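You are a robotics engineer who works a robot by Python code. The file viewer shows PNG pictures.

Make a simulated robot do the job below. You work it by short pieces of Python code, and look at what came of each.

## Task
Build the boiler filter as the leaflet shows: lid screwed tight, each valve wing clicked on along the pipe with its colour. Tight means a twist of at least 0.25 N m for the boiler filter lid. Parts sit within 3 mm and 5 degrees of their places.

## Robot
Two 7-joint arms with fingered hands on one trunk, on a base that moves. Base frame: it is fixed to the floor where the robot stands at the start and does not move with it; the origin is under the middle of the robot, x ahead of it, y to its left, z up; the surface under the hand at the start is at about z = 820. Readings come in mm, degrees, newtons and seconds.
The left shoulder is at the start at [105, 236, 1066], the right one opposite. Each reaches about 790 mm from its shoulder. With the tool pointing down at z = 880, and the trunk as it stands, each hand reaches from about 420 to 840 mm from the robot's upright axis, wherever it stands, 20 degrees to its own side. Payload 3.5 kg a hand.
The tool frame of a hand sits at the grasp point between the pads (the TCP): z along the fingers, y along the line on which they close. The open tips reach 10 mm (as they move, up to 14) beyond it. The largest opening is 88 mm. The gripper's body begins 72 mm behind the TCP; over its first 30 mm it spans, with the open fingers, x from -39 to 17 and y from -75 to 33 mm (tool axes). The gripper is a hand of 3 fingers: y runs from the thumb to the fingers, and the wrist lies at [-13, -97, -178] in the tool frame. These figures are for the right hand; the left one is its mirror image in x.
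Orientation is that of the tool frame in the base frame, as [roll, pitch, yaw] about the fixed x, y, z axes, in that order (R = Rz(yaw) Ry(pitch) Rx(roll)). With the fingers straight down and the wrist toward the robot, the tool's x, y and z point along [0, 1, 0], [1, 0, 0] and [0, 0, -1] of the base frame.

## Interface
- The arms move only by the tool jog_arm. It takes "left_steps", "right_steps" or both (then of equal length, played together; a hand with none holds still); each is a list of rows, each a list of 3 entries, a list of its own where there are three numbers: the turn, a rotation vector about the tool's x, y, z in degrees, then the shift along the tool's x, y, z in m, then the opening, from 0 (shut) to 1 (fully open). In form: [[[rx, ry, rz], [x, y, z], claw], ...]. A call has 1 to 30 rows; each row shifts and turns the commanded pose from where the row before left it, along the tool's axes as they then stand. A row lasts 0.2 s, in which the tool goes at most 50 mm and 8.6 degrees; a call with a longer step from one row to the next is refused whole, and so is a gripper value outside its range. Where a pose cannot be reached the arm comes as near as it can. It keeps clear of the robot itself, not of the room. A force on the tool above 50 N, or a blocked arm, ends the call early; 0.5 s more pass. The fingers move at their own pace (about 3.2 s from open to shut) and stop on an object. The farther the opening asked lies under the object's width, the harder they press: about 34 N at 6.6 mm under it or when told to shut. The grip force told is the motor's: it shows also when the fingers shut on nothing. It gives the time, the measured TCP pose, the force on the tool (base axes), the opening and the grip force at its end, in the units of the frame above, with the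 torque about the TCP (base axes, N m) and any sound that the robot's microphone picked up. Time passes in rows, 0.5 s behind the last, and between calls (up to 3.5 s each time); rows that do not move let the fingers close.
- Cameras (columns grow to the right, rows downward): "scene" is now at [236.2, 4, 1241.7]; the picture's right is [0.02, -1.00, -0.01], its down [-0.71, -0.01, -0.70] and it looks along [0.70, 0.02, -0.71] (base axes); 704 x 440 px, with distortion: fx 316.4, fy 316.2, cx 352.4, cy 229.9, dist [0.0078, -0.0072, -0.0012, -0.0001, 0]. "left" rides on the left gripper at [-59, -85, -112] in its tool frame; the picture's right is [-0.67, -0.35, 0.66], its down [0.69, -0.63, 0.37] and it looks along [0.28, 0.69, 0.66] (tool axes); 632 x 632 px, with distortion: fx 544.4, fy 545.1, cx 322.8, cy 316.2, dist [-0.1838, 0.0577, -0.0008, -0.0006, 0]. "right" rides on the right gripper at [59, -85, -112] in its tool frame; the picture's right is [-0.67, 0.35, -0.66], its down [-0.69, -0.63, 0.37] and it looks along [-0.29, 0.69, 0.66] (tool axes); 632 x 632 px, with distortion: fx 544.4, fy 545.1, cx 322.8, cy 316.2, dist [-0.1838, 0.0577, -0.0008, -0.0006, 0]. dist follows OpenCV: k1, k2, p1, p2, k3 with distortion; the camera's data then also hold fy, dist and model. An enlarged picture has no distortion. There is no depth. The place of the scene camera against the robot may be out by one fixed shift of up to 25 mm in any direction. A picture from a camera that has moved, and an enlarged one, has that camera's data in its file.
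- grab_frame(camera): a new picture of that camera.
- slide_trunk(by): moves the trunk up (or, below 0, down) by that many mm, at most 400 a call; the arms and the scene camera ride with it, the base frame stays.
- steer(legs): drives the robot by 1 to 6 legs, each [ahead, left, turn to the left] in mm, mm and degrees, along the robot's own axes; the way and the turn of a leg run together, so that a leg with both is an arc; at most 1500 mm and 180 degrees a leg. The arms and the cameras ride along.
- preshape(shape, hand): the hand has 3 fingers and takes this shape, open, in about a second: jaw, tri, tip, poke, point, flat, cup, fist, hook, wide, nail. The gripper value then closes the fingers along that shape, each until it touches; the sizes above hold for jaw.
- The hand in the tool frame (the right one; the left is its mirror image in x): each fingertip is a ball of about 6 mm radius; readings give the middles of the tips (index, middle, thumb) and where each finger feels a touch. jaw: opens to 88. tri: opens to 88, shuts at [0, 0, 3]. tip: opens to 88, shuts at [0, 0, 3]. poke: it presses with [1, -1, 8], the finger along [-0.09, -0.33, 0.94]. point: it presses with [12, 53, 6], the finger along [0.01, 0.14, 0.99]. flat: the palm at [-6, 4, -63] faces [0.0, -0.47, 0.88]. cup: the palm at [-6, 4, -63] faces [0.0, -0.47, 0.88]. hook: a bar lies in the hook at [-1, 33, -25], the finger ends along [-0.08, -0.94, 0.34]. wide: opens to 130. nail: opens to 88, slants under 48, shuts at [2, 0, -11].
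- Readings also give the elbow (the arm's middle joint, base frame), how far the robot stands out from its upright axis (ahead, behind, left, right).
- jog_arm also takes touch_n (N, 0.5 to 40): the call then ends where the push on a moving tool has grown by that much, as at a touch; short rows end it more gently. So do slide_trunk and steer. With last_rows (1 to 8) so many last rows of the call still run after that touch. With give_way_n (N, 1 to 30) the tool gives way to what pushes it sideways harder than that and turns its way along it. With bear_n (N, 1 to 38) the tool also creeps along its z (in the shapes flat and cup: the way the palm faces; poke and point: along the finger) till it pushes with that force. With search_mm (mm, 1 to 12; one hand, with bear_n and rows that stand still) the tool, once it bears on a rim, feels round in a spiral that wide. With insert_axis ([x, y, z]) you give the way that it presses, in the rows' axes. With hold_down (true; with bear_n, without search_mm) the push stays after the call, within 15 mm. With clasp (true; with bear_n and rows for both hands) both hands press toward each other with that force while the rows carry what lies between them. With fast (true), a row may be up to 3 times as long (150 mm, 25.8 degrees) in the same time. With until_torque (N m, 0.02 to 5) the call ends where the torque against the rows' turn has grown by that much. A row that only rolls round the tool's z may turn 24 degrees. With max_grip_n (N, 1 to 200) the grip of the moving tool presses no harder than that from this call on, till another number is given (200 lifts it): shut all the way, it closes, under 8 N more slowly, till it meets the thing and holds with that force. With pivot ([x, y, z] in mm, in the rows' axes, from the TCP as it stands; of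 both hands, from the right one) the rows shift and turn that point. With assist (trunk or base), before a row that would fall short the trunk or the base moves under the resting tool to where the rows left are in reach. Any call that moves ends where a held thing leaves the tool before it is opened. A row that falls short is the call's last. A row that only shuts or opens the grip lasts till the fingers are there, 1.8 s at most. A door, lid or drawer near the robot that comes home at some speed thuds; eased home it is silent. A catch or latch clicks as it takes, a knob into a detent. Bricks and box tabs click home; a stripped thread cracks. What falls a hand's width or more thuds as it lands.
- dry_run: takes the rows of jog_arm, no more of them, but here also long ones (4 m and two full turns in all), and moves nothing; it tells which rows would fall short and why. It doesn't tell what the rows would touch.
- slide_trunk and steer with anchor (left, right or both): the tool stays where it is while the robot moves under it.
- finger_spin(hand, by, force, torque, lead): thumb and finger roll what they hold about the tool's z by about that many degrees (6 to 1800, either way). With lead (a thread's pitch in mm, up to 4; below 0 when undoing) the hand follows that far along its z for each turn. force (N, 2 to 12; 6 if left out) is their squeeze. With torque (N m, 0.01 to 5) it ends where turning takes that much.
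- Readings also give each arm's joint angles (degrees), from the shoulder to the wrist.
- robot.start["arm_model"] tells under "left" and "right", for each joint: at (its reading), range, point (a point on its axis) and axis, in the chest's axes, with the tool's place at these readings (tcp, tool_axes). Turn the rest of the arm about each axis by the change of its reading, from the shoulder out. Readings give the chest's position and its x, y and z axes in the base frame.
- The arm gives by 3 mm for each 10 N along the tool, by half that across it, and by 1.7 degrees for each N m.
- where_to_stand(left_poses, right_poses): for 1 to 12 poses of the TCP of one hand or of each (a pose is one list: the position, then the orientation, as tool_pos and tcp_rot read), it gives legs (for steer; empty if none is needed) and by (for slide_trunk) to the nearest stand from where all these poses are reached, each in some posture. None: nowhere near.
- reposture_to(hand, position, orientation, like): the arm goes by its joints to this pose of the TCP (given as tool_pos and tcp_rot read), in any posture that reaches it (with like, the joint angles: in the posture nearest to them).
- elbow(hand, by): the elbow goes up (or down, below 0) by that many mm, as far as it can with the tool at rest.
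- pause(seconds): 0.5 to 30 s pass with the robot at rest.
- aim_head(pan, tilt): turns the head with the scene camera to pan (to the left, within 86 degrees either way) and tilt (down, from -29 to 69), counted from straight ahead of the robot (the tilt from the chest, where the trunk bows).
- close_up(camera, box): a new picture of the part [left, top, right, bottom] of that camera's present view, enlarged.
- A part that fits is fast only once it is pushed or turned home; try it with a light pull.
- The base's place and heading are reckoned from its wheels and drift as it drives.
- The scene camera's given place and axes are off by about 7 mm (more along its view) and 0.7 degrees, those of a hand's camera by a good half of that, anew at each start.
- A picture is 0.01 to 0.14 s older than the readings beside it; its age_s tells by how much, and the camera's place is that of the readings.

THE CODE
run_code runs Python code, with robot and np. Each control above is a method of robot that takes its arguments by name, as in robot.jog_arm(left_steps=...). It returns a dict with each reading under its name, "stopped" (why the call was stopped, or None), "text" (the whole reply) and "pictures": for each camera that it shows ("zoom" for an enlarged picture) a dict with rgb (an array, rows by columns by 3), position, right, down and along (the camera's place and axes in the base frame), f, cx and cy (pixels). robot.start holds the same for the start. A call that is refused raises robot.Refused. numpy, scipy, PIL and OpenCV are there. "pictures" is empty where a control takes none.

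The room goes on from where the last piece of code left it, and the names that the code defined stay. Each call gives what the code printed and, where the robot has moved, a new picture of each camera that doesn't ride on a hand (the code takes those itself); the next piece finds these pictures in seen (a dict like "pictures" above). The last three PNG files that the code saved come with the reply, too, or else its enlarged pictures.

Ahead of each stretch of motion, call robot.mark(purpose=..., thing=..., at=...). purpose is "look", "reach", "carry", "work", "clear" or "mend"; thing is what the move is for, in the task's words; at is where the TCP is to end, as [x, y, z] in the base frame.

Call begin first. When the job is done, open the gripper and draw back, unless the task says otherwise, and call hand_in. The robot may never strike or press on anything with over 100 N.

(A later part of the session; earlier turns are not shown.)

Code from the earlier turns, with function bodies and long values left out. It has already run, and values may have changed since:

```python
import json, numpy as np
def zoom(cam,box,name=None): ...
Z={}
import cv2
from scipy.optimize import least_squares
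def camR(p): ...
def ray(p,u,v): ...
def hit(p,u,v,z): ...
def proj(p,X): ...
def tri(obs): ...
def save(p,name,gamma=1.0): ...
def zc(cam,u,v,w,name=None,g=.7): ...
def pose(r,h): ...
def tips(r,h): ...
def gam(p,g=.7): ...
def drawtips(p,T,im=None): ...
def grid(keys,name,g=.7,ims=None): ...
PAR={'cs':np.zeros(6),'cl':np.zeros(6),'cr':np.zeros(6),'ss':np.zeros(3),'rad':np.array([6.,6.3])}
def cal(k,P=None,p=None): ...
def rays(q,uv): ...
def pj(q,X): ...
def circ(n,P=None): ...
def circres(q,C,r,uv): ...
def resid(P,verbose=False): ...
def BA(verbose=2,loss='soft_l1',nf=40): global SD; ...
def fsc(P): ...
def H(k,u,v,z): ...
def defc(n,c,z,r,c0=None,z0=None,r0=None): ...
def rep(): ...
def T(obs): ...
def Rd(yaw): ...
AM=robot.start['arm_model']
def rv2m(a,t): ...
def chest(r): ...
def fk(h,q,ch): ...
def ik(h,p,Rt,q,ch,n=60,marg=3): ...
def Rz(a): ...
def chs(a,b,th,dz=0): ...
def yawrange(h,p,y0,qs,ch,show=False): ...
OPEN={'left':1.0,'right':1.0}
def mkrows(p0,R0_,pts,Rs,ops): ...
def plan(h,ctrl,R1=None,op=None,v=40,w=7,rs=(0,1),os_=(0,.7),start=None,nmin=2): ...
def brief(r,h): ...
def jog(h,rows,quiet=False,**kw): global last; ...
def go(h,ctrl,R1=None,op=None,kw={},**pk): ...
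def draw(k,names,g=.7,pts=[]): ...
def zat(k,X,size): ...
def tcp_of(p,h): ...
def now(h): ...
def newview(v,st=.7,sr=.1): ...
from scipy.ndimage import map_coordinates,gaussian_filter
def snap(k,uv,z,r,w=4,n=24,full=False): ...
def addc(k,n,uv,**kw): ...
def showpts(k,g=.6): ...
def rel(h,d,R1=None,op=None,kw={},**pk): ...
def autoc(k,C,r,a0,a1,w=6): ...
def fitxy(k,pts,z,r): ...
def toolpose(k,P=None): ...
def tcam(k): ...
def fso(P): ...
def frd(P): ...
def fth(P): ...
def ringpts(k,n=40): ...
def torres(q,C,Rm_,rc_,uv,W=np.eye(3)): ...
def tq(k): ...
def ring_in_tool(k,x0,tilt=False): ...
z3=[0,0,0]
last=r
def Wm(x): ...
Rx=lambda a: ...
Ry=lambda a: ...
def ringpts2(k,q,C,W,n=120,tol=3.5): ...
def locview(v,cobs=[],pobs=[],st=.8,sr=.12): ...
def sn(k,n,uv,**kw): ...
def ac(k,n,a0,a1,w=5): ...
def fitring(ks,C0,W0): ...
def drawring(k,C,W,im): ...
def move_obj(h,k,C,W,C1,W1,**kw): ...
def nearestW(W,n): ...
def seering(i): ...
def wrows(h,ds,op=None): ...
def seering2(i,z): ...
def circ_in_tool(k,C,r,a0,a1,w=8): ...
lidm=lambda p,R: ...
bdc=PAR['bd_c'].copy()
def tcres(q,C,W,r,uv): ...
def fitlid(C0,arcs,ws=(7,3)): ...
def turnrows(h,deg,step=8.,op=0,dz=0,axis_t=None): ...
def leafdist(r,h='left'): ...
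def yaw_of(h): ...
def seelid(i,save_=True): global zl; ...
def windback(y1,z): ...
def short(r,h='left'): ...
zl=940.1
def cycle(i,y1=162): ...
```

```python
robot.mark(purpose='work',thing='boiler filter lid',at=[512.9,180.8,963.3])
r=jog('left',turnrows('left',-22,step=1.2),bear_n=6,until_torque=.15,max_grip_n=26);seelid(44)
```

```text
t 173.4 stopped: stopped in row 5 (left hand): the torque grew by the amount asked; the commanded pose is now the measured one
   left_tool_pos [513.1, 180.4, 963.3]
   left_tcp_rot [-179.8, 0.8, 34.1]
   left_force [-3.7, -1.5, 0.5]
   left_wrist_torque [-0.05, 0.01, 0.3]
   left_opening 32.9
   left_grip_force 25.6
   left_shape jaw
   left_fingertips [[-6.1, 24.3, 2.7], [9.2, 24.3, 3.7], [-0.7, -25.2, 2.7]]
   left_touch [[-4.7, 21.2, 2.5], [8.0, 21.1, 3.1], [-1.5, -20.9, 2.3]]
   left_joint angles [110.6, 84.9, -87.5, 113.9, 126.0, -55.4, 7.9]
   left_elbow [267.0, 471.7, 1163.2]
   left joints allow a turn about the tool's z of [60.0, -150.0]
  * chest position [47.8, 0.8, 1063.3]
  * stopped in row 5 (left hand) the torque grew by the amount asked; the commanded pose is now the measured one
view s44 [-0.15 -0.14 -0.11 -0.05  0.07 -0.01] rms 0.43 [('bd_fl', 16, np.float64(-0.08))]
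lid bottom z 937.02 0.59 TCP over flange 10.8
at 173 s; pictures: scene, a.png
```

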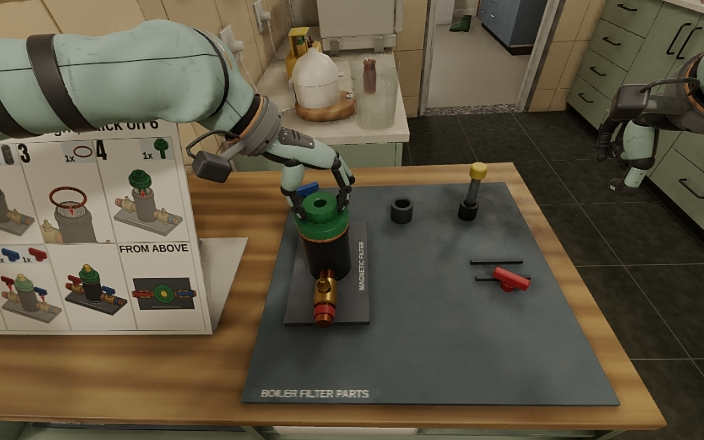

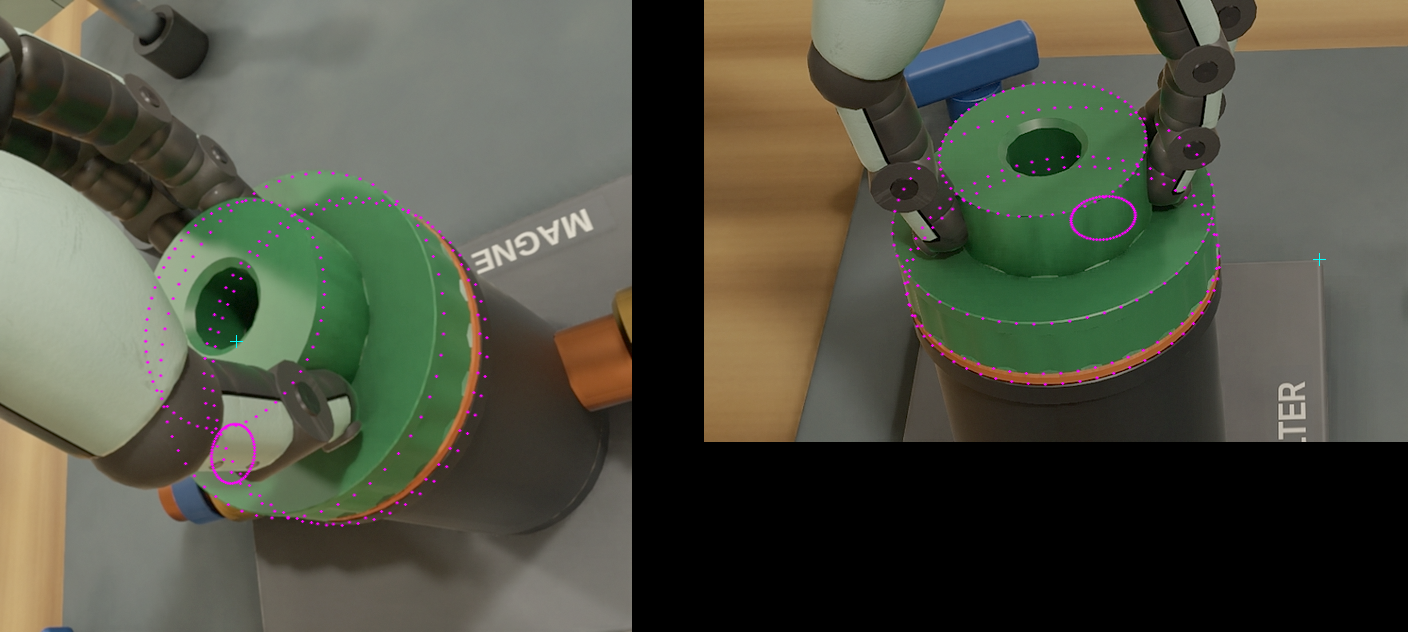

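```python
robot.mark(purpose='work',thing='boiler filter lid',at=[513,180.6,963.3])
r=jog('left',turnrows('left',-4,step=1.0)+[[z3,z3,0]],until_torque=.25);short(r);seelid(45,False)
grid(None,'a.png',ims=[cv2.resize(gam(Z[k])[200:420,180:532],None,fx=2,fy=2,interpolation=cv2.INTER_CUBIC) for k in('s43_lid','s44_lid','s45_lid')]+[draw('s45_lid',[],pts=[PAR['p_plFR']])])
```

```text
t 175.5 stopped: None
   left_tool_pos [513.2, 181.6, 963.9]
   left_tcp_rot [-179.8, 1.0, 30.5]
   left_force [-3.5, -2.1, 0.5]
   left_wrist_torque [0.03, 0.0, 0.52]
   left_opening 33.1
   left_grip_force 26.6
   left_shape jaw
   left_fingertips [[-6.1, 24.3, 2.7], [9.2, 24.3, 3.7], [-2.3, -24.0, 2.5]]
   left_touch [[-5.4, 20.5, 3.0], [8.1, 22.0, 3.0], [-0.8, -20.6, 2.2]]
   left_joint angles [109.2, 84.7, -86.1, 112.5, 129.8, -56.5, 2.0]
   left_elbow [268.6, 474.3, 1163.0]
   left joints allow a turn about the tool's z of [50.0, -160.0]
  * chest position [48.0, 0.5, 1063.3]
t 175.5 None [513.2, 181.6, 963.9] [-179.8, 1.0, 30.5] F [-3.5, -2.1, 0.5] T [0.03, 0.0, 0.52] op 33.1 26.6 [[-5.4, 20.5, 3.0], [8.1, 22.0, 3.0], [-0.8, -20.6, 2.2]] []
view s45 [-0.16 -0.12 -0.11 -0.04  0.07 -0.01] rms 0.45 [('bd_fl', 15, np.float64(-0.09))]
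lid bottom z 937.01 0.46 TCP over flange 11.4
at 176 s; pictures: scene, a.png
```

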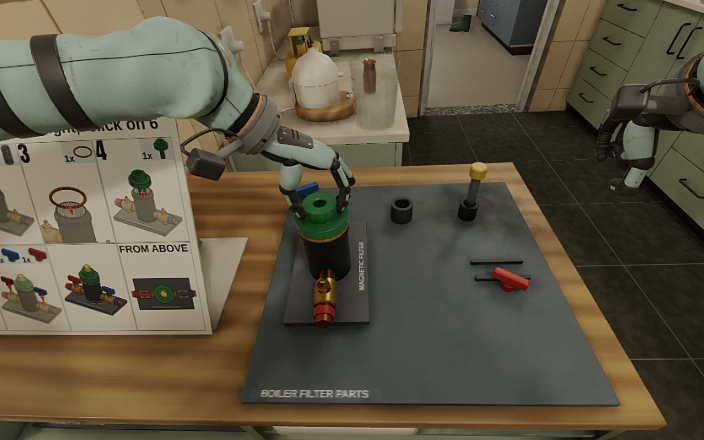

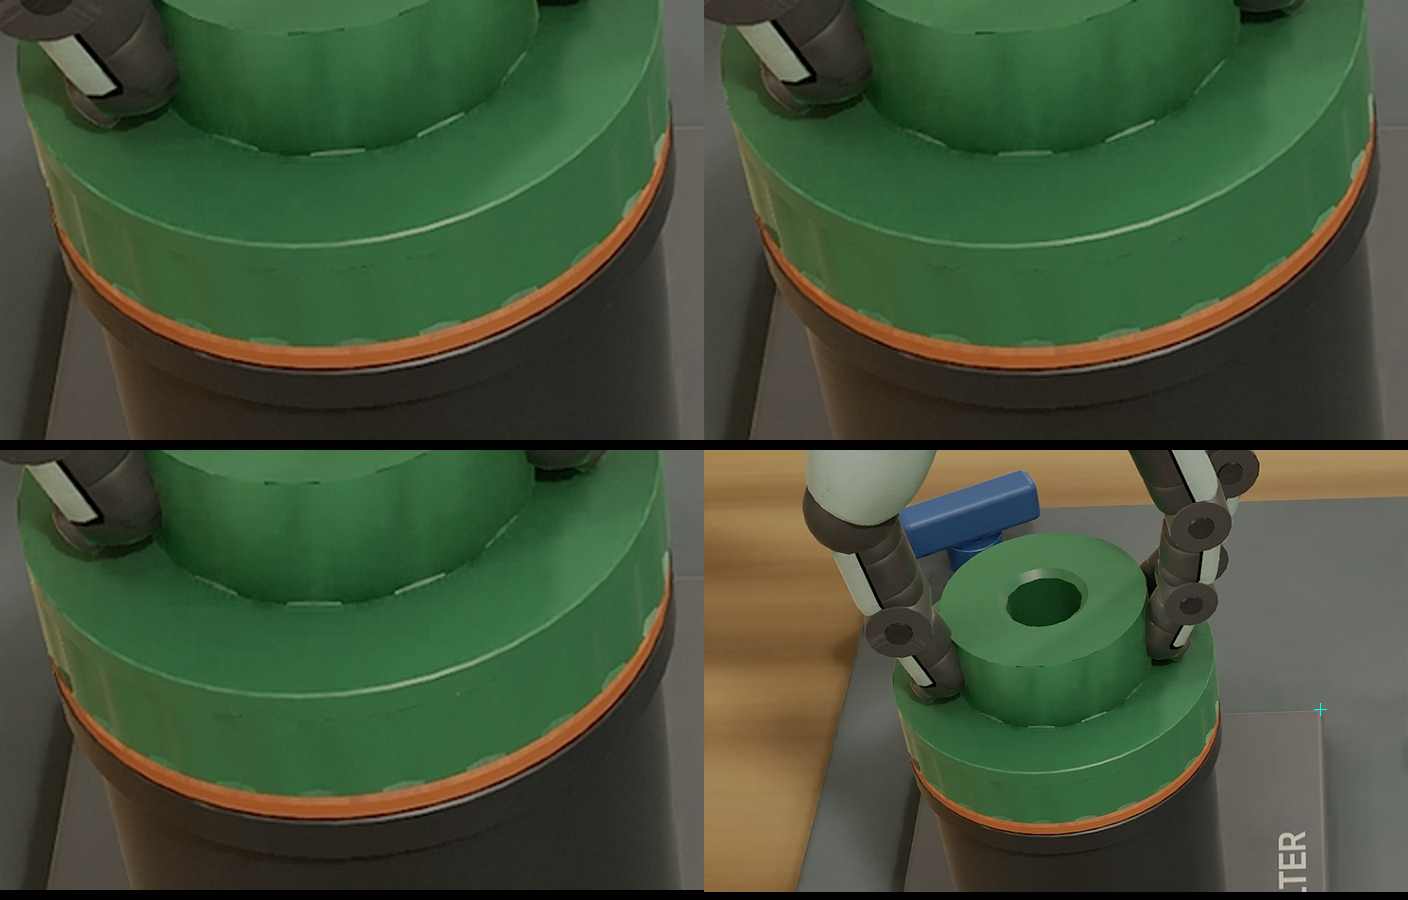

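```python
robot.mark(purpose='clear',thing='boiler filter lid',at=[470,290,1120])
r=jog('left',[[z3,z3,.5],[z3,[0,0,-.002],.58],[z3,[0,0,-.003],.64]],quiet=True);short(r)
ch=chest(last);ql=np.array(last['left_joint angles']);qr=np.array(last['right_joint angles'])
def leafq(h,q): return leafdist({**last,h+'_joint angles':q},h)
qs=np.array([125,35,-110,70,120,-100,150.])
for tilt in(-25,-15,0,15,25):
    for n,p,y in(('pick',[688,284,852],130.5),('place',[583,199,907],194),('above',[583,199,935],194)):
        Rt=Rd(y)@Ry(tilt);q,e,Ps=ik('left',np.array(p),Rt,qs,ch,200,marg=1)
        print('L',tilt,n,q.round(),round(e,1),'elbow',Ps[3].round(),'wrist',Ps[5].round(),leafq('left',q))
for tilt in(-25,-15,0,15,25):
    for n,p,y in(('pick',[540,-86,852],68),('place',[447.6,165.5,907],14),('above',[447.6,165.5,935],14)):
        Rt=Rd(y)@Ry(tilt);q,e,Ps=ik('right',np.array(p),Rt,qr,ch,200,marg=1)
        print('R',tilt,n,q.round(),round(e,1),'elbow',Ps[3].round(),'wrist',Ps[5].round(),leafq('right',q))
for tilt in(-15,0,15):
    Rt=Rd(14)@Ry(tilt);q,e,Ps=ik('left',np.array([447.6,165.5,907]),Rt,ql,ch,200,marg=1);print('Lred',tilt,q.round(),round(e,1),'elbow',Ps[3].round(),'wrist',Ps[5].round(),leafq('left',q))
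    Rt=Rd(68)@Ry(tilt);q,e,Ps=ik('left',np.array([540,-86,852]),Rt,ql,ch,200,marg=1);print('Lred pick',tilt,q.round(),round(e,1),'elbow',Ps[3].round(),'wrist',Ps[5].round(),leafq('left',q))
```

```text
t 177.6 None [514.4, 182.4, 968.4] [-179.9, 1.1, 29.5] F [-0.5, -0.2, 0.6] T [0.03, -0.04, -0.01] op 57.2 0.1 None []
L -25 pick [ 105.   68. -107.   90.   69.  -50.  131.] 0.0 elbow [ 337.  424. 1129.] wrist [ 558.  287. 1008.] [161, 78, 9, 91]
L -25 place [ 140.   32. -146.   78.  145.  -82.  171.] 89.9 elbow [ 362.  223. 1245.] wrist [ 585.  117. 1099.] [256, 214, 204, 213]
L -25 above [ 143.   33. -146.   79.  146.  -84.  171.] 85.2 elbow [ 351.  225. 1261.] wrist [ 579.  116. 1126.] [272, 230, 215, 204]
L -15 pick [ 108.   63. -107.   85.   80.  -60.  123.] 0.0 elbow [ 351.  404. 1133.] wrist [ 577.  265. 1020.] [154, 73, 21, 114]
L -15 place [ 140.   31. -146.   78.  150.  -87.  171.] 53.7 elbow [ 363.  218. 1242.] wrist [ 585.  112. 1093.] [256, 216, 206, 208]
L -15 above [ 143.   32. -146.   78.  152.  -90.  171.] 49.9 elbow [ 353.  220. 1258.] wrist [ 581.  111. 1120.] [271, 230, 217, 199]
L 0 pick [ 109.   55. -108.   76.   92.  -75.  115.] 0.0 elbow [ 374.  366. 1132.] wrist [ 606.  231. 1030.] [142, 61, 42, 156]
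L 0 place [ 137.   28. -146.   73.  162.  -98.  171.] 4.9 elbow [ 370.  209. 1229.] wrist [ 596.  104. 1086.] [249, 214, 209, 198]
L 0 above [ 140.   29. -146.   74.  163. -101.  171.] 4.5 elbow [ 362.  211. 1245.] wrist [ 594.  105. 1113.] [262, 226, 218, 188]
L 15 pick [ 109.   45. -109.   63.  101.  -89.  108.] 0.1 elbow [ 395.  320. 1121.] wrist [ 636.  195. 1027.] [128, 65, 65, 201]
L 15 place [ 127.   34. -131.   64.  163. -118.  171.] 25.1 elbow [ 390.  247. 1187.] wrist [ 627.  125. 1078.] [192, 161, 161, 192]
L 15 above [ 130.   36. -131.   65.  163. -120.  171.] 33.8 elbow [ 383.  253. 1204.] wrist [ 622.  128. 1104.] [203, 169, 168, 182]
L 25 pick [ 108.   38. -110.   52.  106.  -98.  103.] 0.0 elbow [ 406.  284. 1105.] wrist [ 656.  173. 1018.] [124, 87, 87, 230]
L 25 place [ 119.   36. -121.   58.  163. -130.  171.] 50.5 elbow [ 399.  263. 1155.] wrist [ 642.  138. 1066.] [162, 130, 130, 190]
L 25 above [ 123.   38. -121.   61.  163. -130.  171.] 60.6 elbow [ 393.  269. 1174.] wrist [ 636.  141. 1091.] [172, 137, 137, 180]
R -25 pick [ 116.   32. -103.   94. -146.  117. -119.] 0.0 elbow [ 404. -242. 1140.] wrist [ 474.    9. 1019.] [599, 511, 329, 329]
R -25 place [ 131.  -22. -129.   19. -109.  163. -132.] 38.3 elbow [ 294.    6. 1100.] wrist [ 460.  239. 1080.] [389, 305, 116, 116]
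R -25 above [ 137.  -22. -141.   21.  -95.  163. -135.] 39.6 elbow [ 288.    8. 1120.] wrist [ 459.  238. 1106.] [396, 313, 125, 125]
R -15 pick [ 113.   38.  -98.  101. -149.  112. -110.] 0.0 elbow [ 402. -278. 1134.] wrist [ 463.  -18. 1027.] [632, 544, 357, 357]
R -15 place [ 129.  -22. -107.   18. -135.  163. -124.] 17.8 elbow [ 291.    8. 1096.] wrist [ 445.  250. 1085.] [386, 302, 113, 113]
R -15 above [ 134.  -22. -122.   18. -118.  163. -128.] 18.4 elbow [ 286.   11. 1113.] wrist [ 445.  250. 1112.] [392, 311, 123, 123]
R 0 pick [ 107.   47.  -92.  111. -154.  103.  -98.] 0.1 elbow [ 393. -330. 1117.] wrist [ 445.  -62. 1030.] [657, 592, 401, 401]
R 0 place [ 129.  -15.  -96.   37. -134.  146.  -91.] 0.1 elbow [ 309.  -10. 1120.] wrist [ 412.  256. 1085.] [402, 311, 127, 123]
R 0 above [ 133.  -14.  -97.   36. -132.  148.  -95.] 0.1 elbow [ 304.   -9. 1138.] wrist [ 412.  256. 1113.] [409, 320, 139, 132]
R 15 pick [  98.   55.  -86.  119. -160.   93.  -86.] 0.1 elbow [ 375. -377. 1091.] wrist [ 428. -104. 1020.] [660, 635, 442, 427]
R 15 place [ 127.   -9.  -88.   57. -146.  142.  -68.] 0.0 elbow [ 332.  -35. 1127.] wrist [ 368.  245. 1075.] [418, 324, 158, 138]
R 15 above [ 131.   -7.  -88.   57. -143.  144.  -70.] 0.1 elbow [ 328.  -36. 1148.] wrist [ 368.  245. 1104.] [426, 334, 171, 146]
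R 25 pick [  99.   60.  -91.  123. -163.   81.  -71.] 0.0 elbow [ 363. -397. 1099.] wrist [ 418. -130. 1008.] [660, 658, 467, 432]
R 25 place [ 125.   -7.  -88.   66. -153.  142.  -57.] 0.0 elbow [ 339.  -42. 1126.] wrist [ 340.  239. 1063.] [422, 328, 175, 143]
R 25 above [ 129.   -6.  -87.   66. -151.  144.  -60.] 0.0 elbow [ 335.  -43. 1146.] wrist [ 340.  239. 1091.] [430, 338, 188, 151]
Lred -15 [ 98.  82. -85. 113. 149. -61. -18.] 0.1 elbow [ 282.  474. 1131.] wrist [ 481.  274. 1075.] [198, 134, 67, 77]
Lred pick -15 [111.  35. -96.  97.  74. -51. 100.] 0.1 elbow [ 406.  266. 1120.] wrist [ 472.    4. 1020.] [140, 140, 173, 334]
Lred 0 [100.  86. -85. 123. 128. -50. -14.] 0.0 elbow [ 262.  484. 1142.] wrist [ 437.  263. 1085.] [218, 161, 105, 108]
Lred pick 0 [116.  29. -99.  95.  80. -65. 101.] 0.0 elbow [ 405.  224. 1138.] wrist [ 455.  -38. 1030.] [175, 175, 220, 377]
Lred 15 [102.  90. -88. 134. 100. -43.  -0.] 0.1 elbow [ 247.  491. 1149.] wrist [ 392.  251. 1082.] [233, 183, 139, 131]
Lred pick 15 [ 120.   21. -101.   90.   86.  -78.  102.] 0.1 elbow [ 398.  177. 1147.] wrist [ 437.  -81. 1027.] [216, 216, 268, 416]
at 178 s; pictures: scene
```

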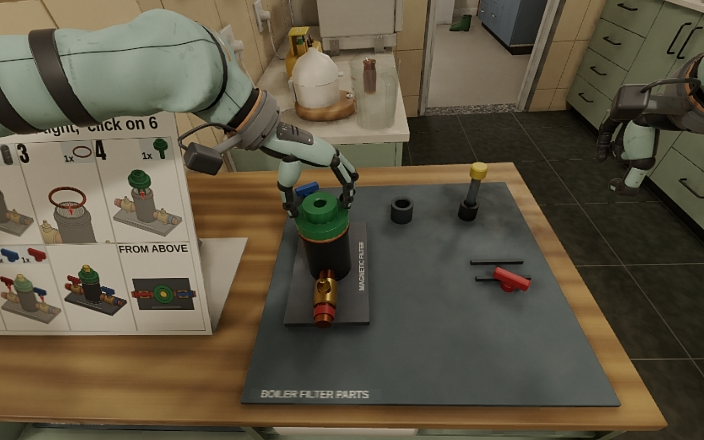

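```python
qA=np.array([110,40,-85,65,-55,80,-30.])
rng=np.random.default_rng(0)
def sols(h,p,Rt,n=40):
    m=AM[h];out=[]
    for i in range(n):
        q=rng.uniform(m['lo'],m['hi']);q[0]=rng.uniform(70,140);q[2]=rng.uniform(-140,-20)
        q,e,Ps=ik(h,np.array(p,float),Rt,q,ch,80,marg=2)
        if e<1: out.append((q,Ps))
    return sorted(out,key=lambda s:(s[0][5]>0,s[0][2]))
for tilt in(10,25):
    for n,p,y in(('pick',[688,284,852],130.5),('place',[583,199,907],194)):
        print(tilt,n);lastq=None
        for q,Ps in sols('left',p,Rd(y)@Ry(tilt)):
            if lastq is None or abs(q[2]-lastq[2])>15 or q[5]*lastq[5]<0: print('   ',q.round(),'elbow',Ps[3].round(),leafq('left',q));lastq=q
```

```text
10 pick
    [ 125.   38. -145.   67.  118.  -60.  103.] elbow [ 390.  272. 1180.] [176, 116, 108, 186]
    [103.  50. -96.  68.  94. -92. 111.] elbow [ 387.  348. 1103.] [120, 46, 44, 186]
    [  95.   50.  -80.   68.   87. -101.  111.] elbow [ 385.  358. 1069.] [104, 31, 31, 186]
    [  81.   44.  -52.   67.   74. -116.  108.] elbow [ 380.  353. 1008.] [79, 18, 18, 186]
    [  70.   27.  -16.   67.   47. -127.   94.] elbow [372. 302. 935.] [61, 44, 56, 186]
    [  69.   16.    3.   67.   24. -123.   80.] elbow [368. 253. 912.] [87, 81, 92, 186]
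    [  71.    4.   21.   67.    0. -115.   64.] elbow [365. 203. 910.] [131, 126, 131, 186]
    [ 123.   -5.  139.   67. -124.  -43.   34.] elbow [ 376.   96. 1118.] [282, 234, 181, 186]
    [ 125.   38. -144.   67.  -95.   61. -110.] elbow [ 390.  274. 1179.] [175, 114, 106, 186]
    [ 116.   46. -121.   68. -119.   77. -114.] elbow [ 389.  319. 1148.] [146, 75, 72, 186]
    [ 106.   50. -101.   68. -137.   89. -122.] elbow [ 388.  344. 1112.] [125, 51, 49, 186]
    [  97.   50.  -83.   68. -152.   99. -130.] elbow [ 385.  356. 1077.] [107, 34, 33, 186]
    [  76.   39.  -38.   67.  162.  122. -159.] elbow [377. 340. 977.] [69, 21, 26, 186]
    [ 70.   9.  14.  67. 109. 119. 170.] elbow [366. 223. 909.] [113, 108, 116, 186]
10 place
    [ 116.   39. -104.   63.  160. -144. -161.] elbow [ 400.  278. 1146.] [150, 126, 127, 197]
    [  94.  -18.   59.   63.  -25. -159.  140.] elbow [355.  76. 990.] [267, 265, 255, 197]
    [ 101.  -21.   74.   63.  -49. -142.  127.] elbow [ 350.   59. 1014.] [286, 281, 259, 197]
    [ 119.  -20.  111.   63.  -88. -117.  119.] elbow [ 345.   42. 1080.] [316, 304, 260, 197]
    [ 132.   27. -144.   63.  -82.  112.  -85.] elbow [ 383.  210. 1204.] [226, 198, 196, 197]
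    [ 125.   35. -124.   63. -106.  126.  -86.] elbow [ 393.  250. 1180.] [185, 160, 160, 197]
    [ 116.   39. -105.   64. -132.  142.  -94.] elbow [ 399.  276. 1149.] [152, 128, 129, 197]
    [  97.  -20.   67.   63.   19.  149. -170.] elbow [ 352.   67. 1002.] [278, 274, 258, 197]
25 pick
    [ 120.   29. -145.   52.  129.  -78.   94.] elbow [ 404.  235. 1143.] [170, 134, 134, 230]
    [ 113.   35. -123.   52.  114.  -90.  100.] elbow [ 406.  268. 1123.] [140, 103, 103, 230]
    [ 105.   39. -101.   52.  101. -103.  104.] elbow [ 405.  293. 1092.] [114, 77, 78, 230]
    [  98.   39.  -84.   52.   91. -112.  105.] elbow [ 403.  303. 1063.] [97, 64, 66, 230]
    [  81.   29.  -36.   52.   57. -129.   97.] elbow [394. 285. 982.] [76, 64, 78, 230]
    [  77.    5.   19.   51.   -9. -116.   65.] elbow [380. 194. 941.] [144, 141, 151, 230]
    [  80.   -1.   34.   52.  -28. -108.   56.] elbow [377. 166. 947.] [172, 168, 174, 230]
    [ 120.   29. -145.   52.  -94.   77. -130.] elbow [ 404.  234. 1143.] [170, 134, 134, 230]
    [ 107.   38. -106.   52. -138.  100. -138.] elbow [ 405.  289. 1099.] [119, 82, 83, 230]
    [  85.   34.  -52.   52.  162.  126. -167.] elbow [ 398.  299. 1007.] [77, 57, 67, 230]
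    [ 76.  15.  -4.  51. 111. 126. 170.] elbow [385. 237. 945.] [104, 101, 117, 230]
    [ 80.  -0.  31.  52.  85. 110. 167.] elbow [378. 172. 945.] [166, 163, 169, 230]
    [ 112.   -8.  121.   52.   26.   65. -170.] elbow [ 382.  100. 1066.] [261, 237, 216, 230]
25 place
    [ 107.   -9.   92.   41.  -45. -160.  145.] elbow [ 382.  103. 1054.] [256, 251, 248, 197]
    [ 123.   22. -145.   41.  -93.  139. -119.] elbow [ 401.  196. 1148.] [201, 182, 182, 197]
    [ 119.   26. -130.   41. -113.  148. -122.] elbow [ 405.  215. 1138.] [181, 162, 163, 197]
    [ 115.   29. -114.   41. -137.  161. -130.] elbow [ 408.  230. 1125.] [163, 145, 146, 197]
at 178 s; pictures: none, as the robot has not moved
```

```python
rodc=PAR['rod_c'].copy();Rt=Rd(70)
tgt=np.r_[rodc,958]-Rt@[1.5,1.3,0];p=pose(last,'left')[0]
rl,_,_=plan('left',[p+[0,0,15],p+[0,0,45],tgt+[-15,15,55],tgt],Rt,op=.5,v=30,rs=(.1,.9),os_=(.2,.8))
pr=pose(last,'right')[0]
rr,_,_=plan('right',[[480,-340,1030]],Rd(80),v=34)
rr+=[[z3,z3,OPEN['right']]]*(len(rl)-len(rr));print(len(rl),len(rr))
d=robot.dry_run(left_steps=rl,right_steps=rr);print(d['text'])
if 'every row is in reach' in d['text']:
    robot.mark(purpose='reach',thing='magnet rod',at=tgt.tolist())
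    r=robot.jog_arm(left_steps=rl,right_steps=rr);last=r;OPEN['left']=.5;brief(r,'left');print(r['right_tool_pos'],leafdist(r),pose(r,'left')[0]-tgt)
    Z['l46_rod']=zc('left',380,420,360);newview('l46');zat('s46_rod',np.r_[rodc,900],220);newview('s46',.4,.08)
    grid(None,'a.png',ims=[draw(k,['rod_top','rod_kb','rh_top','rh_bot']) for k in('l46_rod','s46_rod')])
    print(circ_in_tool('l46_rod',*circ('rod_top'),0,350,8))
```

```text
13 13
every row is in reach
left fingertips at the last pose, as now bent (base frame): [[717.0, -47.0, 954.0], [723.0, -33.0, 955.0], [655.0, -18.0, 955.0]]
right fingertips at the last pose, as now bent (base frame): [[507.0, -344.0, 1041.0], [475.0, -345.0, 1070.0], [452.0, -334.0, 1041.0]]
t 181.2 stopped: None
   left_tool_pos [684.8, -28.6, 958.2]
   left_tcp_rot [179.8, -0.3, 69.8]
   left_force [-0.1, -0.2, 0.1]
   left_wrist_torque [0.02, 0.01, -0.01]
   left_opening 43.0
   left_grip_force 0.0
   left_shape jaw
   left_fingertips [[-5.4, 27.3, 2.6], [8.9, 28.3, 3.3], [-0.2, -28.0, 3.5]]
   left_joint angles [122.5, 30.2, -99.8, 61.3, 110.7, -58.9, 57.1]
   left_elbow [396.6, 224.5, 1171.8]
   left joints allow a turn about the tool's z of [50.0, -50.0]
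  * chest position [49.2, -2.3, 1063.2]
[476.3, -340.1, 1029.8] [198, 196, 208, 347] [-4.31 -0.51  0.2 ]
(array([ 4.19,  4.3 , 22.8 ]), array([690.85, -27.87, 937.55]), 19, np.float64(0.48))
at 181 s; pictures: scene, a.png
```

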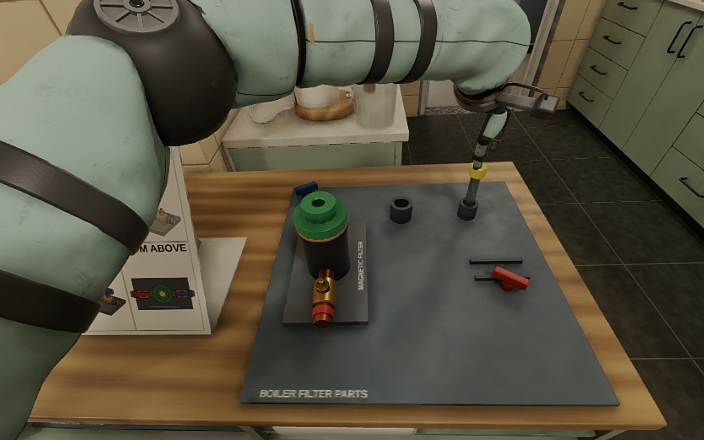

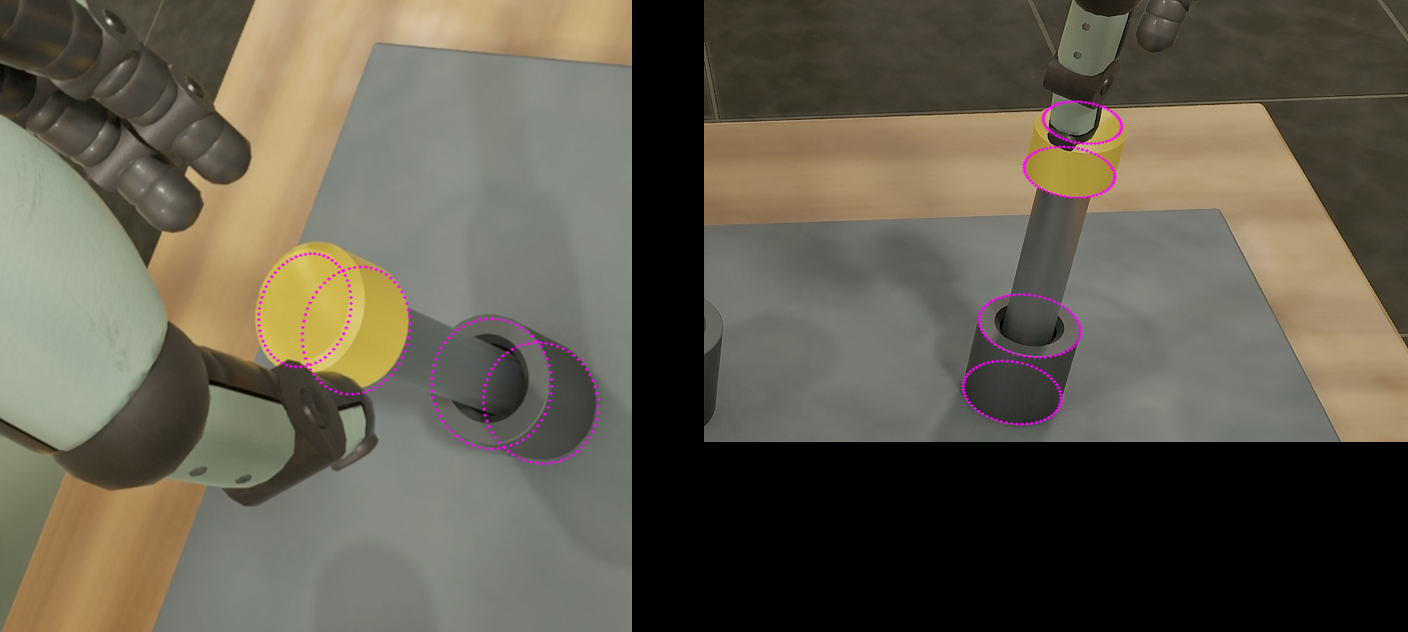

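```python
zat('s46_lid',np.r_[bdc,962],110);zat('s46_rs',[447.6,165.5,890],90)
robot.mark(purpose='reach',thing='magnet rod',at=[689,-28,930])
r=rel('left',[.7,0,-28.5],op=.46,v=12)
Z['l47_rod']=zc('left',380,420,360);c=circ_in_tool('l47_rod',*circ('rod_top'),190,470,8);print(c)
save(drawtips(tq('l47_rod'),np.array(last['left_fingertips']),draw('l47_rod',['rod_top','rh_top'])),'a.png')
grid(None,'b.png',ims=[draw('s46_lid',['bd_fl',(np.r_[bdc,970.9],22.7)]),draw('s46_rs',['rs_top','rs_boss'])])
```

```text
t 182.3 stopped: None
   left_tool_pos [687.5, -29.1, 928.7]
   left_tcp_rot [179.8, -0.3, 69.8]
   left_force [-0.2, -0.4, -0.1]
   left_wrist_torque [-0.01, -0.01, 0.02]
   left_opening 39.5
   left_grip_force 0.0
   left_shape jaw
   left_fingertips [[-5.5, 26.1, 3.4], [8.8, 25.8, 3.1], [-0.7, -26.2, 2.8]]
   left_joint angles [119.9, 29.2, -100.7, 61.4, 107.2, -56.0, 58.0]
   left_elbow [397.8, 221.7, 1155.6]
   left joints allow a turn about the tool's z of [50.0, -50.0]
  * chest position [49.2, -2.4, 1063.2]
   rows 4 err [ 2.  -0.5 -1. ]
(array([ 3.08,  2.04, -7.13]), array([692.27, -26.93, 936.71]), 19, np.float64(0.38))
at 182 s; pictures: scene, a.png, b.png
```

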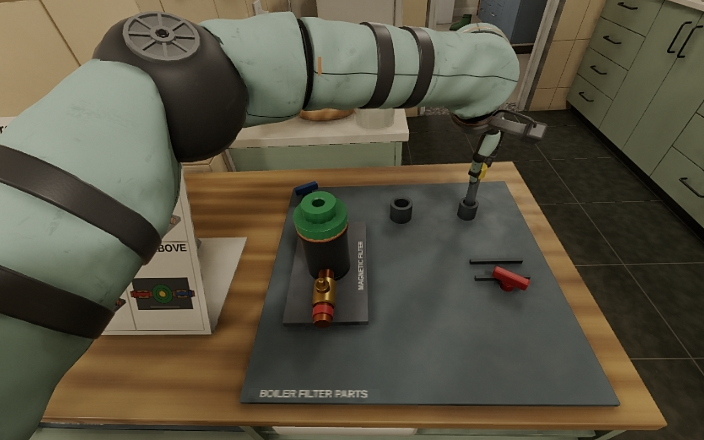

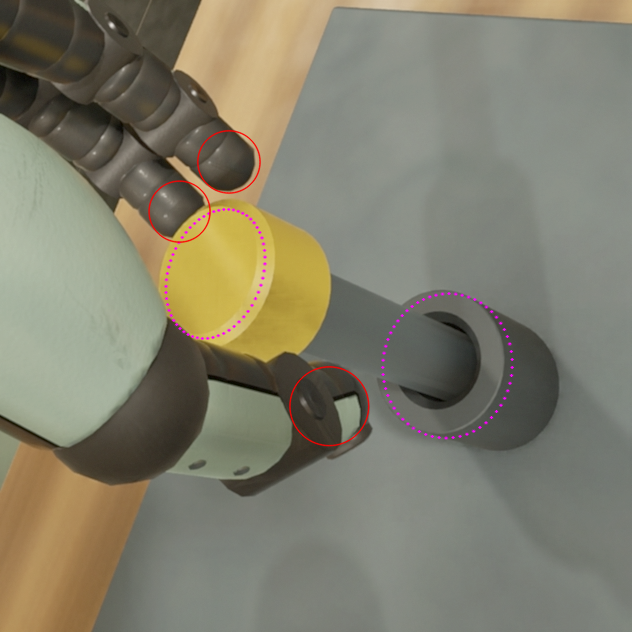

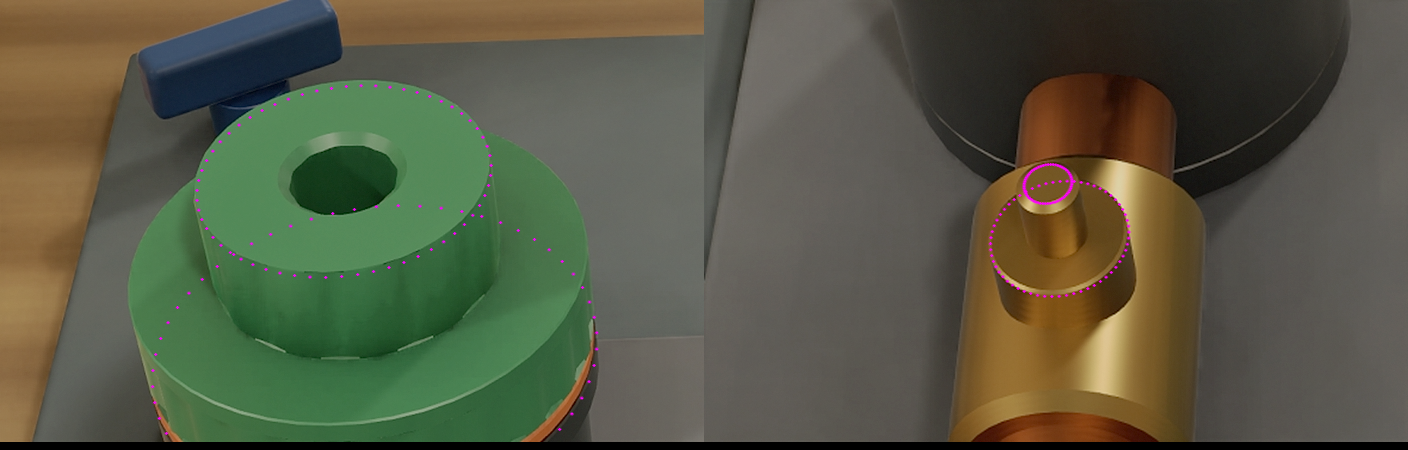

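```python
robot.mark(purpose='reach',thing='magnet rod',at=[689,-28,929.5])
r=jog('left',[[z3,[.0007,.0005,-.0004],.41],[z3,[.0007,.0005,-.0003],.36],[z3,z3,0]],max_grip_n=12)
Z['l48_rod']=zc('left',380,420,360);c=circ_in_tool('l48_rod',*circ('rod_top'),190,400,8);print(c)
zat('s48_rod',np.r_[rodc,895],200);newview('s48',.4,.08)
grid(None,'a.png',ims=[drawtips(tq('l48_rod'),np.array(last['left_fingertips']),draw('l48_rod',['rod_top','rh_top'])),draw('s48_rod',['rod_top','rod_kb','rh_top'])])
```

```text
t 184.5 stopped: None
   left_tool_pos [690.0, -28.4, 930.2]
   left_tcp_rot [179.8, -0.3, 69.8]
   left_force [-0.2, 0.5, 0.5]
   left_wrist_torque [-0.04, -0.02, 0.01]
   left_opening 19.1
   left_grip_force 11.5
   left_shape jaw
   left_fingertips [[-5.6, 14.8, 2.8], [10.3, 14.8, 3.1], [0.6, -17.3, 2.7]]
   left_touch [[-3.9, 11.7, 2.5], [8.7, 11.1, 3.4], [-0.4, -13.4, 1.3]]
   left_joint angles [119.6, 29.1, -100.4, 60.8, 107.4, -56.1, 57.3]
   left_elbow [401.1, 220.4, 1157.5]
   left joints allow a turn about the tool's z of [50.0, -50.0]
  * chest position [49.2, -2.4, 1063.2]
(array([ 1.91,  1.62, -6.24]), array([692.72, -27.08, 936.66]), 24, np.float64(0.32))
at 184 s; pictures: scene, a.png
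```

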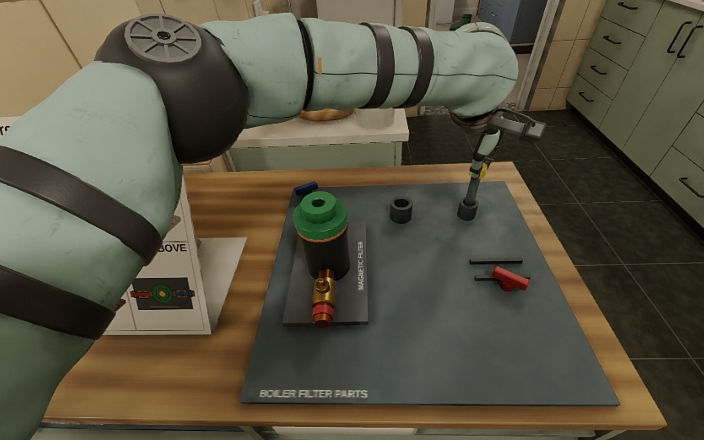

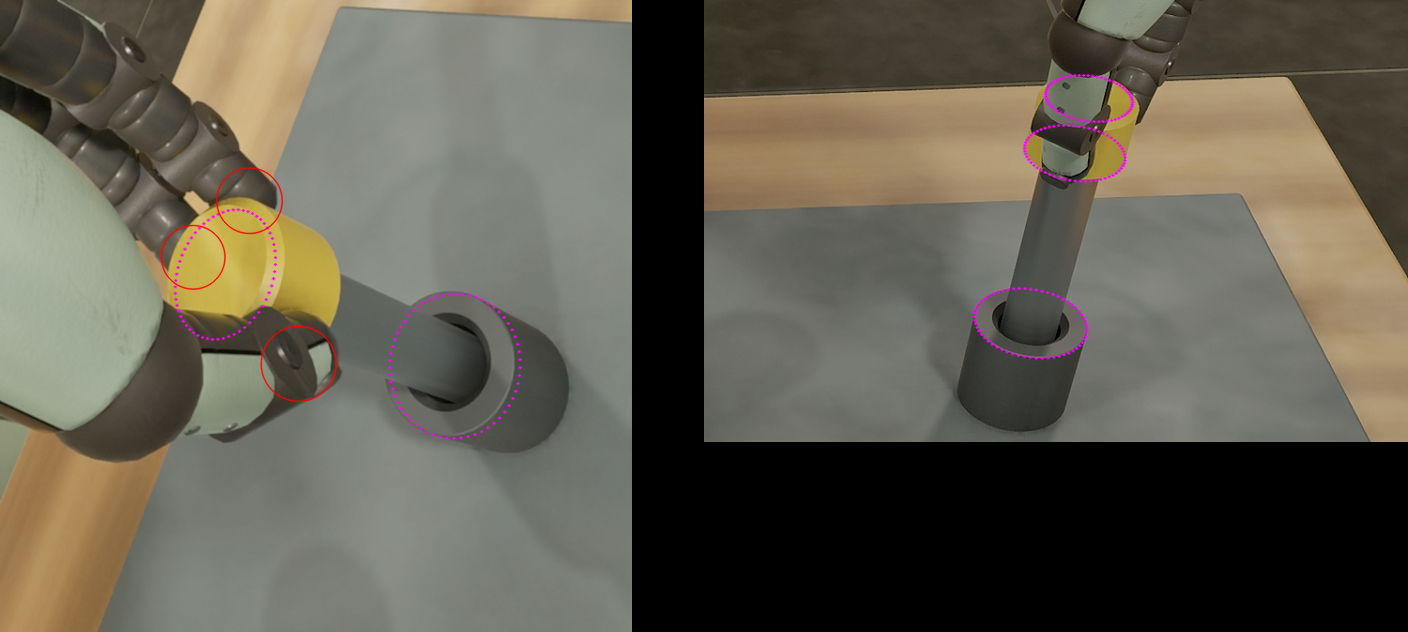

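```python
Rt=Rd(130);p=pose(last,'left')[0]
tgt=np.r_[bdc,1084]-Rt@[1.8,.5,0]
robot.mark(purpose='carry',thing='magnet rod',at=tgt.tolist())
r=go('left',[p+[0,0,22],p+[0,0,75],[590,100,1095],tgt],Rt,v=28,rs=(.2,1))
def seerod(i):
    p,R=pose(last,'left');tip=p+R@[1.8,.5,99]
    k='l%d_rod'%i;ks='s%d_rod'%i;newview('l%d'%i);newview('s%d'%i,.4,.08)
    zat(k,np.r_[bdc,990],85);zat(ks,np.r_[bdc,985],110)
    zat(k+'2',p+R@[1.8,.5,30],90);zat(ks+'2',p+R@[1.8,.5,30],130)
    return k,ks
k,ks=seerod(49)
defc('L_top','bd_c','L_z','lid_rk',None,970.95)
grid(None,'a.png',ims=[draw(kk,['L_top']) for kk in(k,ks,k+'2',ks+'2')])
```

```text
t 188.1 stopped: None
   left_tool_pos [516.9, 180.7, 1083.3]
   left_tcp_rot [-179.8, 0.1, 129.8]
   left_force [0.0, -0.6, -1.4]
   left_wrist_torque [0.0, 0.01, -0.01]
   left_opening 18.9
   left_grip_force 11.8
   left_shape jaw
   left_fingertips [[-6.0, 14.5, 3.1], [8.9, 15.5, 3.5], [0.6, -17.3, 2.7]]
   left_touch [[-3.7, 11.6, 3.1], [7.5, 11.1, 3.3], [0.5, -13.3, 1.7]]
   left_joint angles [153.8, 64.3, -114.2, 109.4, 130.0, -104.9, 137.4]
   left_elbow [269.5, 361.0, 1300.5]
   left joints allow a turn about the tool's z of [130.0, -40.0]
  * chest position [48.9, 0.3, 1062.7]
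   rows 15 err [ 0.6  -0.08 -0.7 ]
at 188 s; pictures: scene, a.png
```

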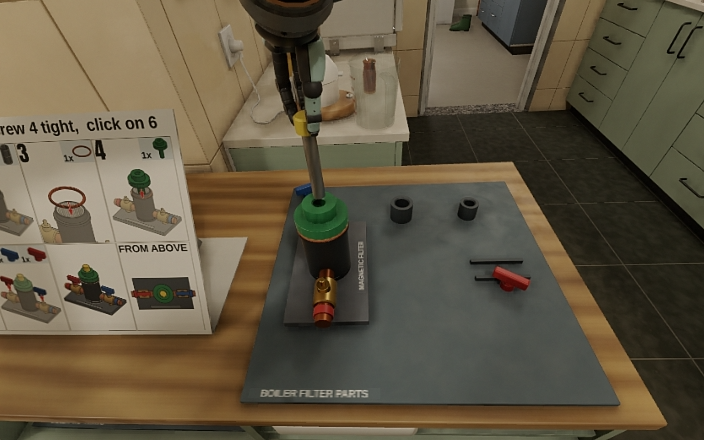

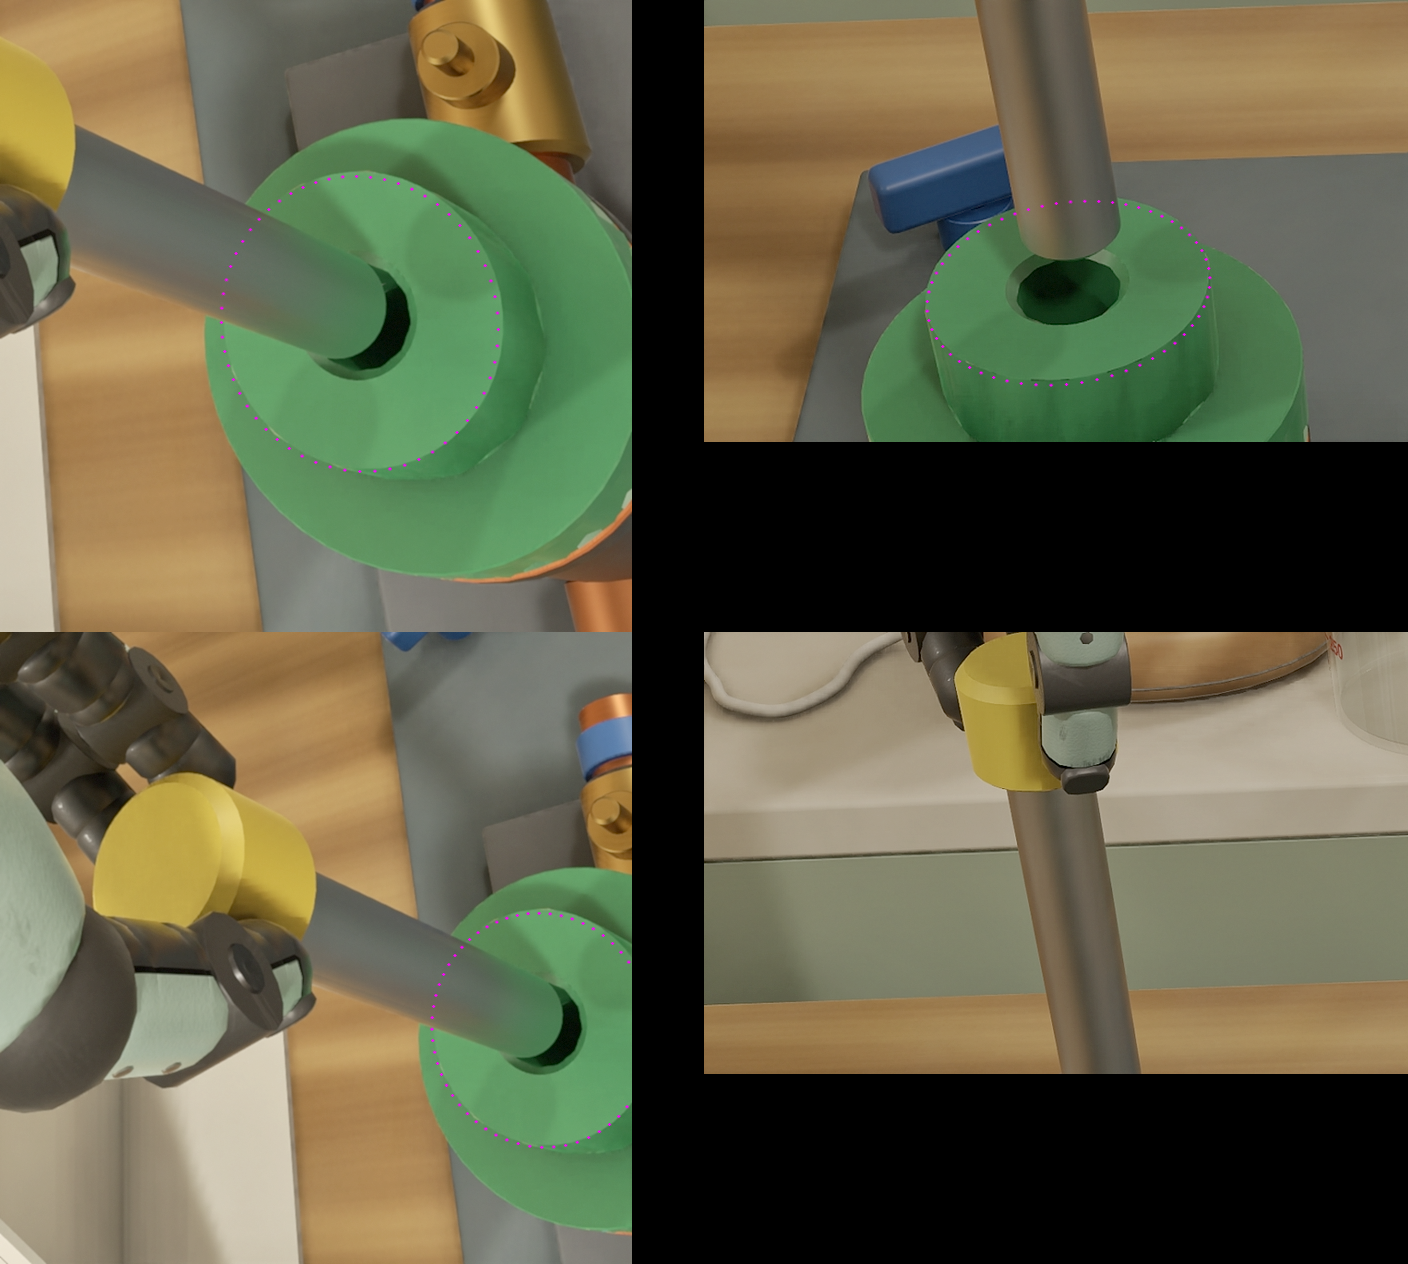

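```python
def snapline(k,a,b,w=4,n=16):
    im=gaussian_filter((Z[k]['rgb']/255.)**.6,(.8,.8,0));a=np.array(a,float);b=np.array(b,float)
    for ww in(w,2):
        tg=(b-a)/np.linalg.norm(b-a);nr=np.array([-tg[1],tg[0]]);ss=np.arange(-ww-.5,ww+.51,.25);T_=[];O=[]
        for t in np.linspace(0,1,n):
            u=a+(b-a)*t;pr=0
            for d in range(-3,4):
                pp=u+ss[:,None]*nr+d*tg;pr=pr+np.array([map_coordinates(im[...,c_],pp.T[::-1],order=1,mode='nearest') for c_ in range(3)])
            g=np.linalg.norm(pr[:,4:]-pr[:,:-4],axis=0);j=g.argmax()
            if 0<j<len(g)-1: T_.append(t);O.append(ss[j+2])
        T_=np.array(T_);O=np.array(O);x=least_squares(lambda x:x[0]*(1-T_)+x[1]*T_-O,[0,0],loss='soft_l1',f_scale=.3).x
        a=a+nr*x[0];b=b+nr*x[1]
    return np.array([a,b])
def axres(q,C,n,r,uv):
    d=rays(q,uv);m=np.cross(d,n);m/=np.linalg.norm(m,axis=1)[:,None];return np.abs(m@(C-q['position']))-r
for w in(7,3):
    locview('l49',[ac(k,'L_top',130,390,w)],[(k,'plFL',286,70)]);locview('s49',[ac(ks,'L_top',70,340,w)],[],.4,.08)
E=[(k,snapline(k,(85,129),(330,249))),(k,snapline(k,(85,276),(310,352))),(ks,snapline(ks,(272,5),(315,220))),(ks,snapline(ks,(382,5),(414,205))),(ks+'2',snapline(ks+'2',(306,170),(355,432))),(ks+'2',snapline(ks+'2',(393,175),(436,432)))]
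nv=lambda x:np.r_[x[2],x[3],100]/np.linalg.norm(np.r_[x[2],x[3],100])
s=least_squares(lambda x:np.concatenate([axres(cal(kk),np.r_[x[:2],984],nv(x),x[4],uv) for kk,uv in E]),np.r_[bdc,0,0,7.5]);print(s.x,s.fun,'off',s.x[:2]-bdc)
xa=s.x
for kk,uv in((ks,[(365,259),(335,252),(400,247)]),(k,[(385,302),(372,340)])):
    print(least_squares(lambda z:circres(cal(kk),np.r_[xa[:2],z[0]],xa[4],uv),[984.]).x)
print('hole r',np.linalg.norm(H('s46_lid',290,183,969.5)-H('s46_lid',397,175,969.5))/2,np.linalg.norm(H('s46_lid',279,178,971)-H('s46_lid',407,168,971))/2)
```

```text
view l49 [-0.36  0.92 -1.34  0.05  0.01  0.02] rms 0.27 [('L_top', 23, np.float64(0.35))]
view s49 [-0.07 -0.08 -0.23 -0.04  0.08 -0.01] rms 0.27 [('L_top', 20, np.float64(0.16))]
view l49 [-0.36  0.91 -1.33  0.05  0.01  0.02] rms 0.28 [('L_top', 23, np.float64(0.35))]
view s49 [-0.06 -0.07 -0.23 -0.04  0.08 -0.01] rms 0.25 [('L_top', 20, np.float64(0.17))]
[515.16 180.09   1.06   1.13   7.87] [-0.05 -0.04 -0.05 -0.03  0.01  0.05  0.02  0.01  0.02 -0.    0.01  0.05] off [-0.37 -2.39]
[983.46]
[983.46]
hole r 8.3022358659002 9.898679639621673
at 188 s; pictures: none, as the robot has not moved
```

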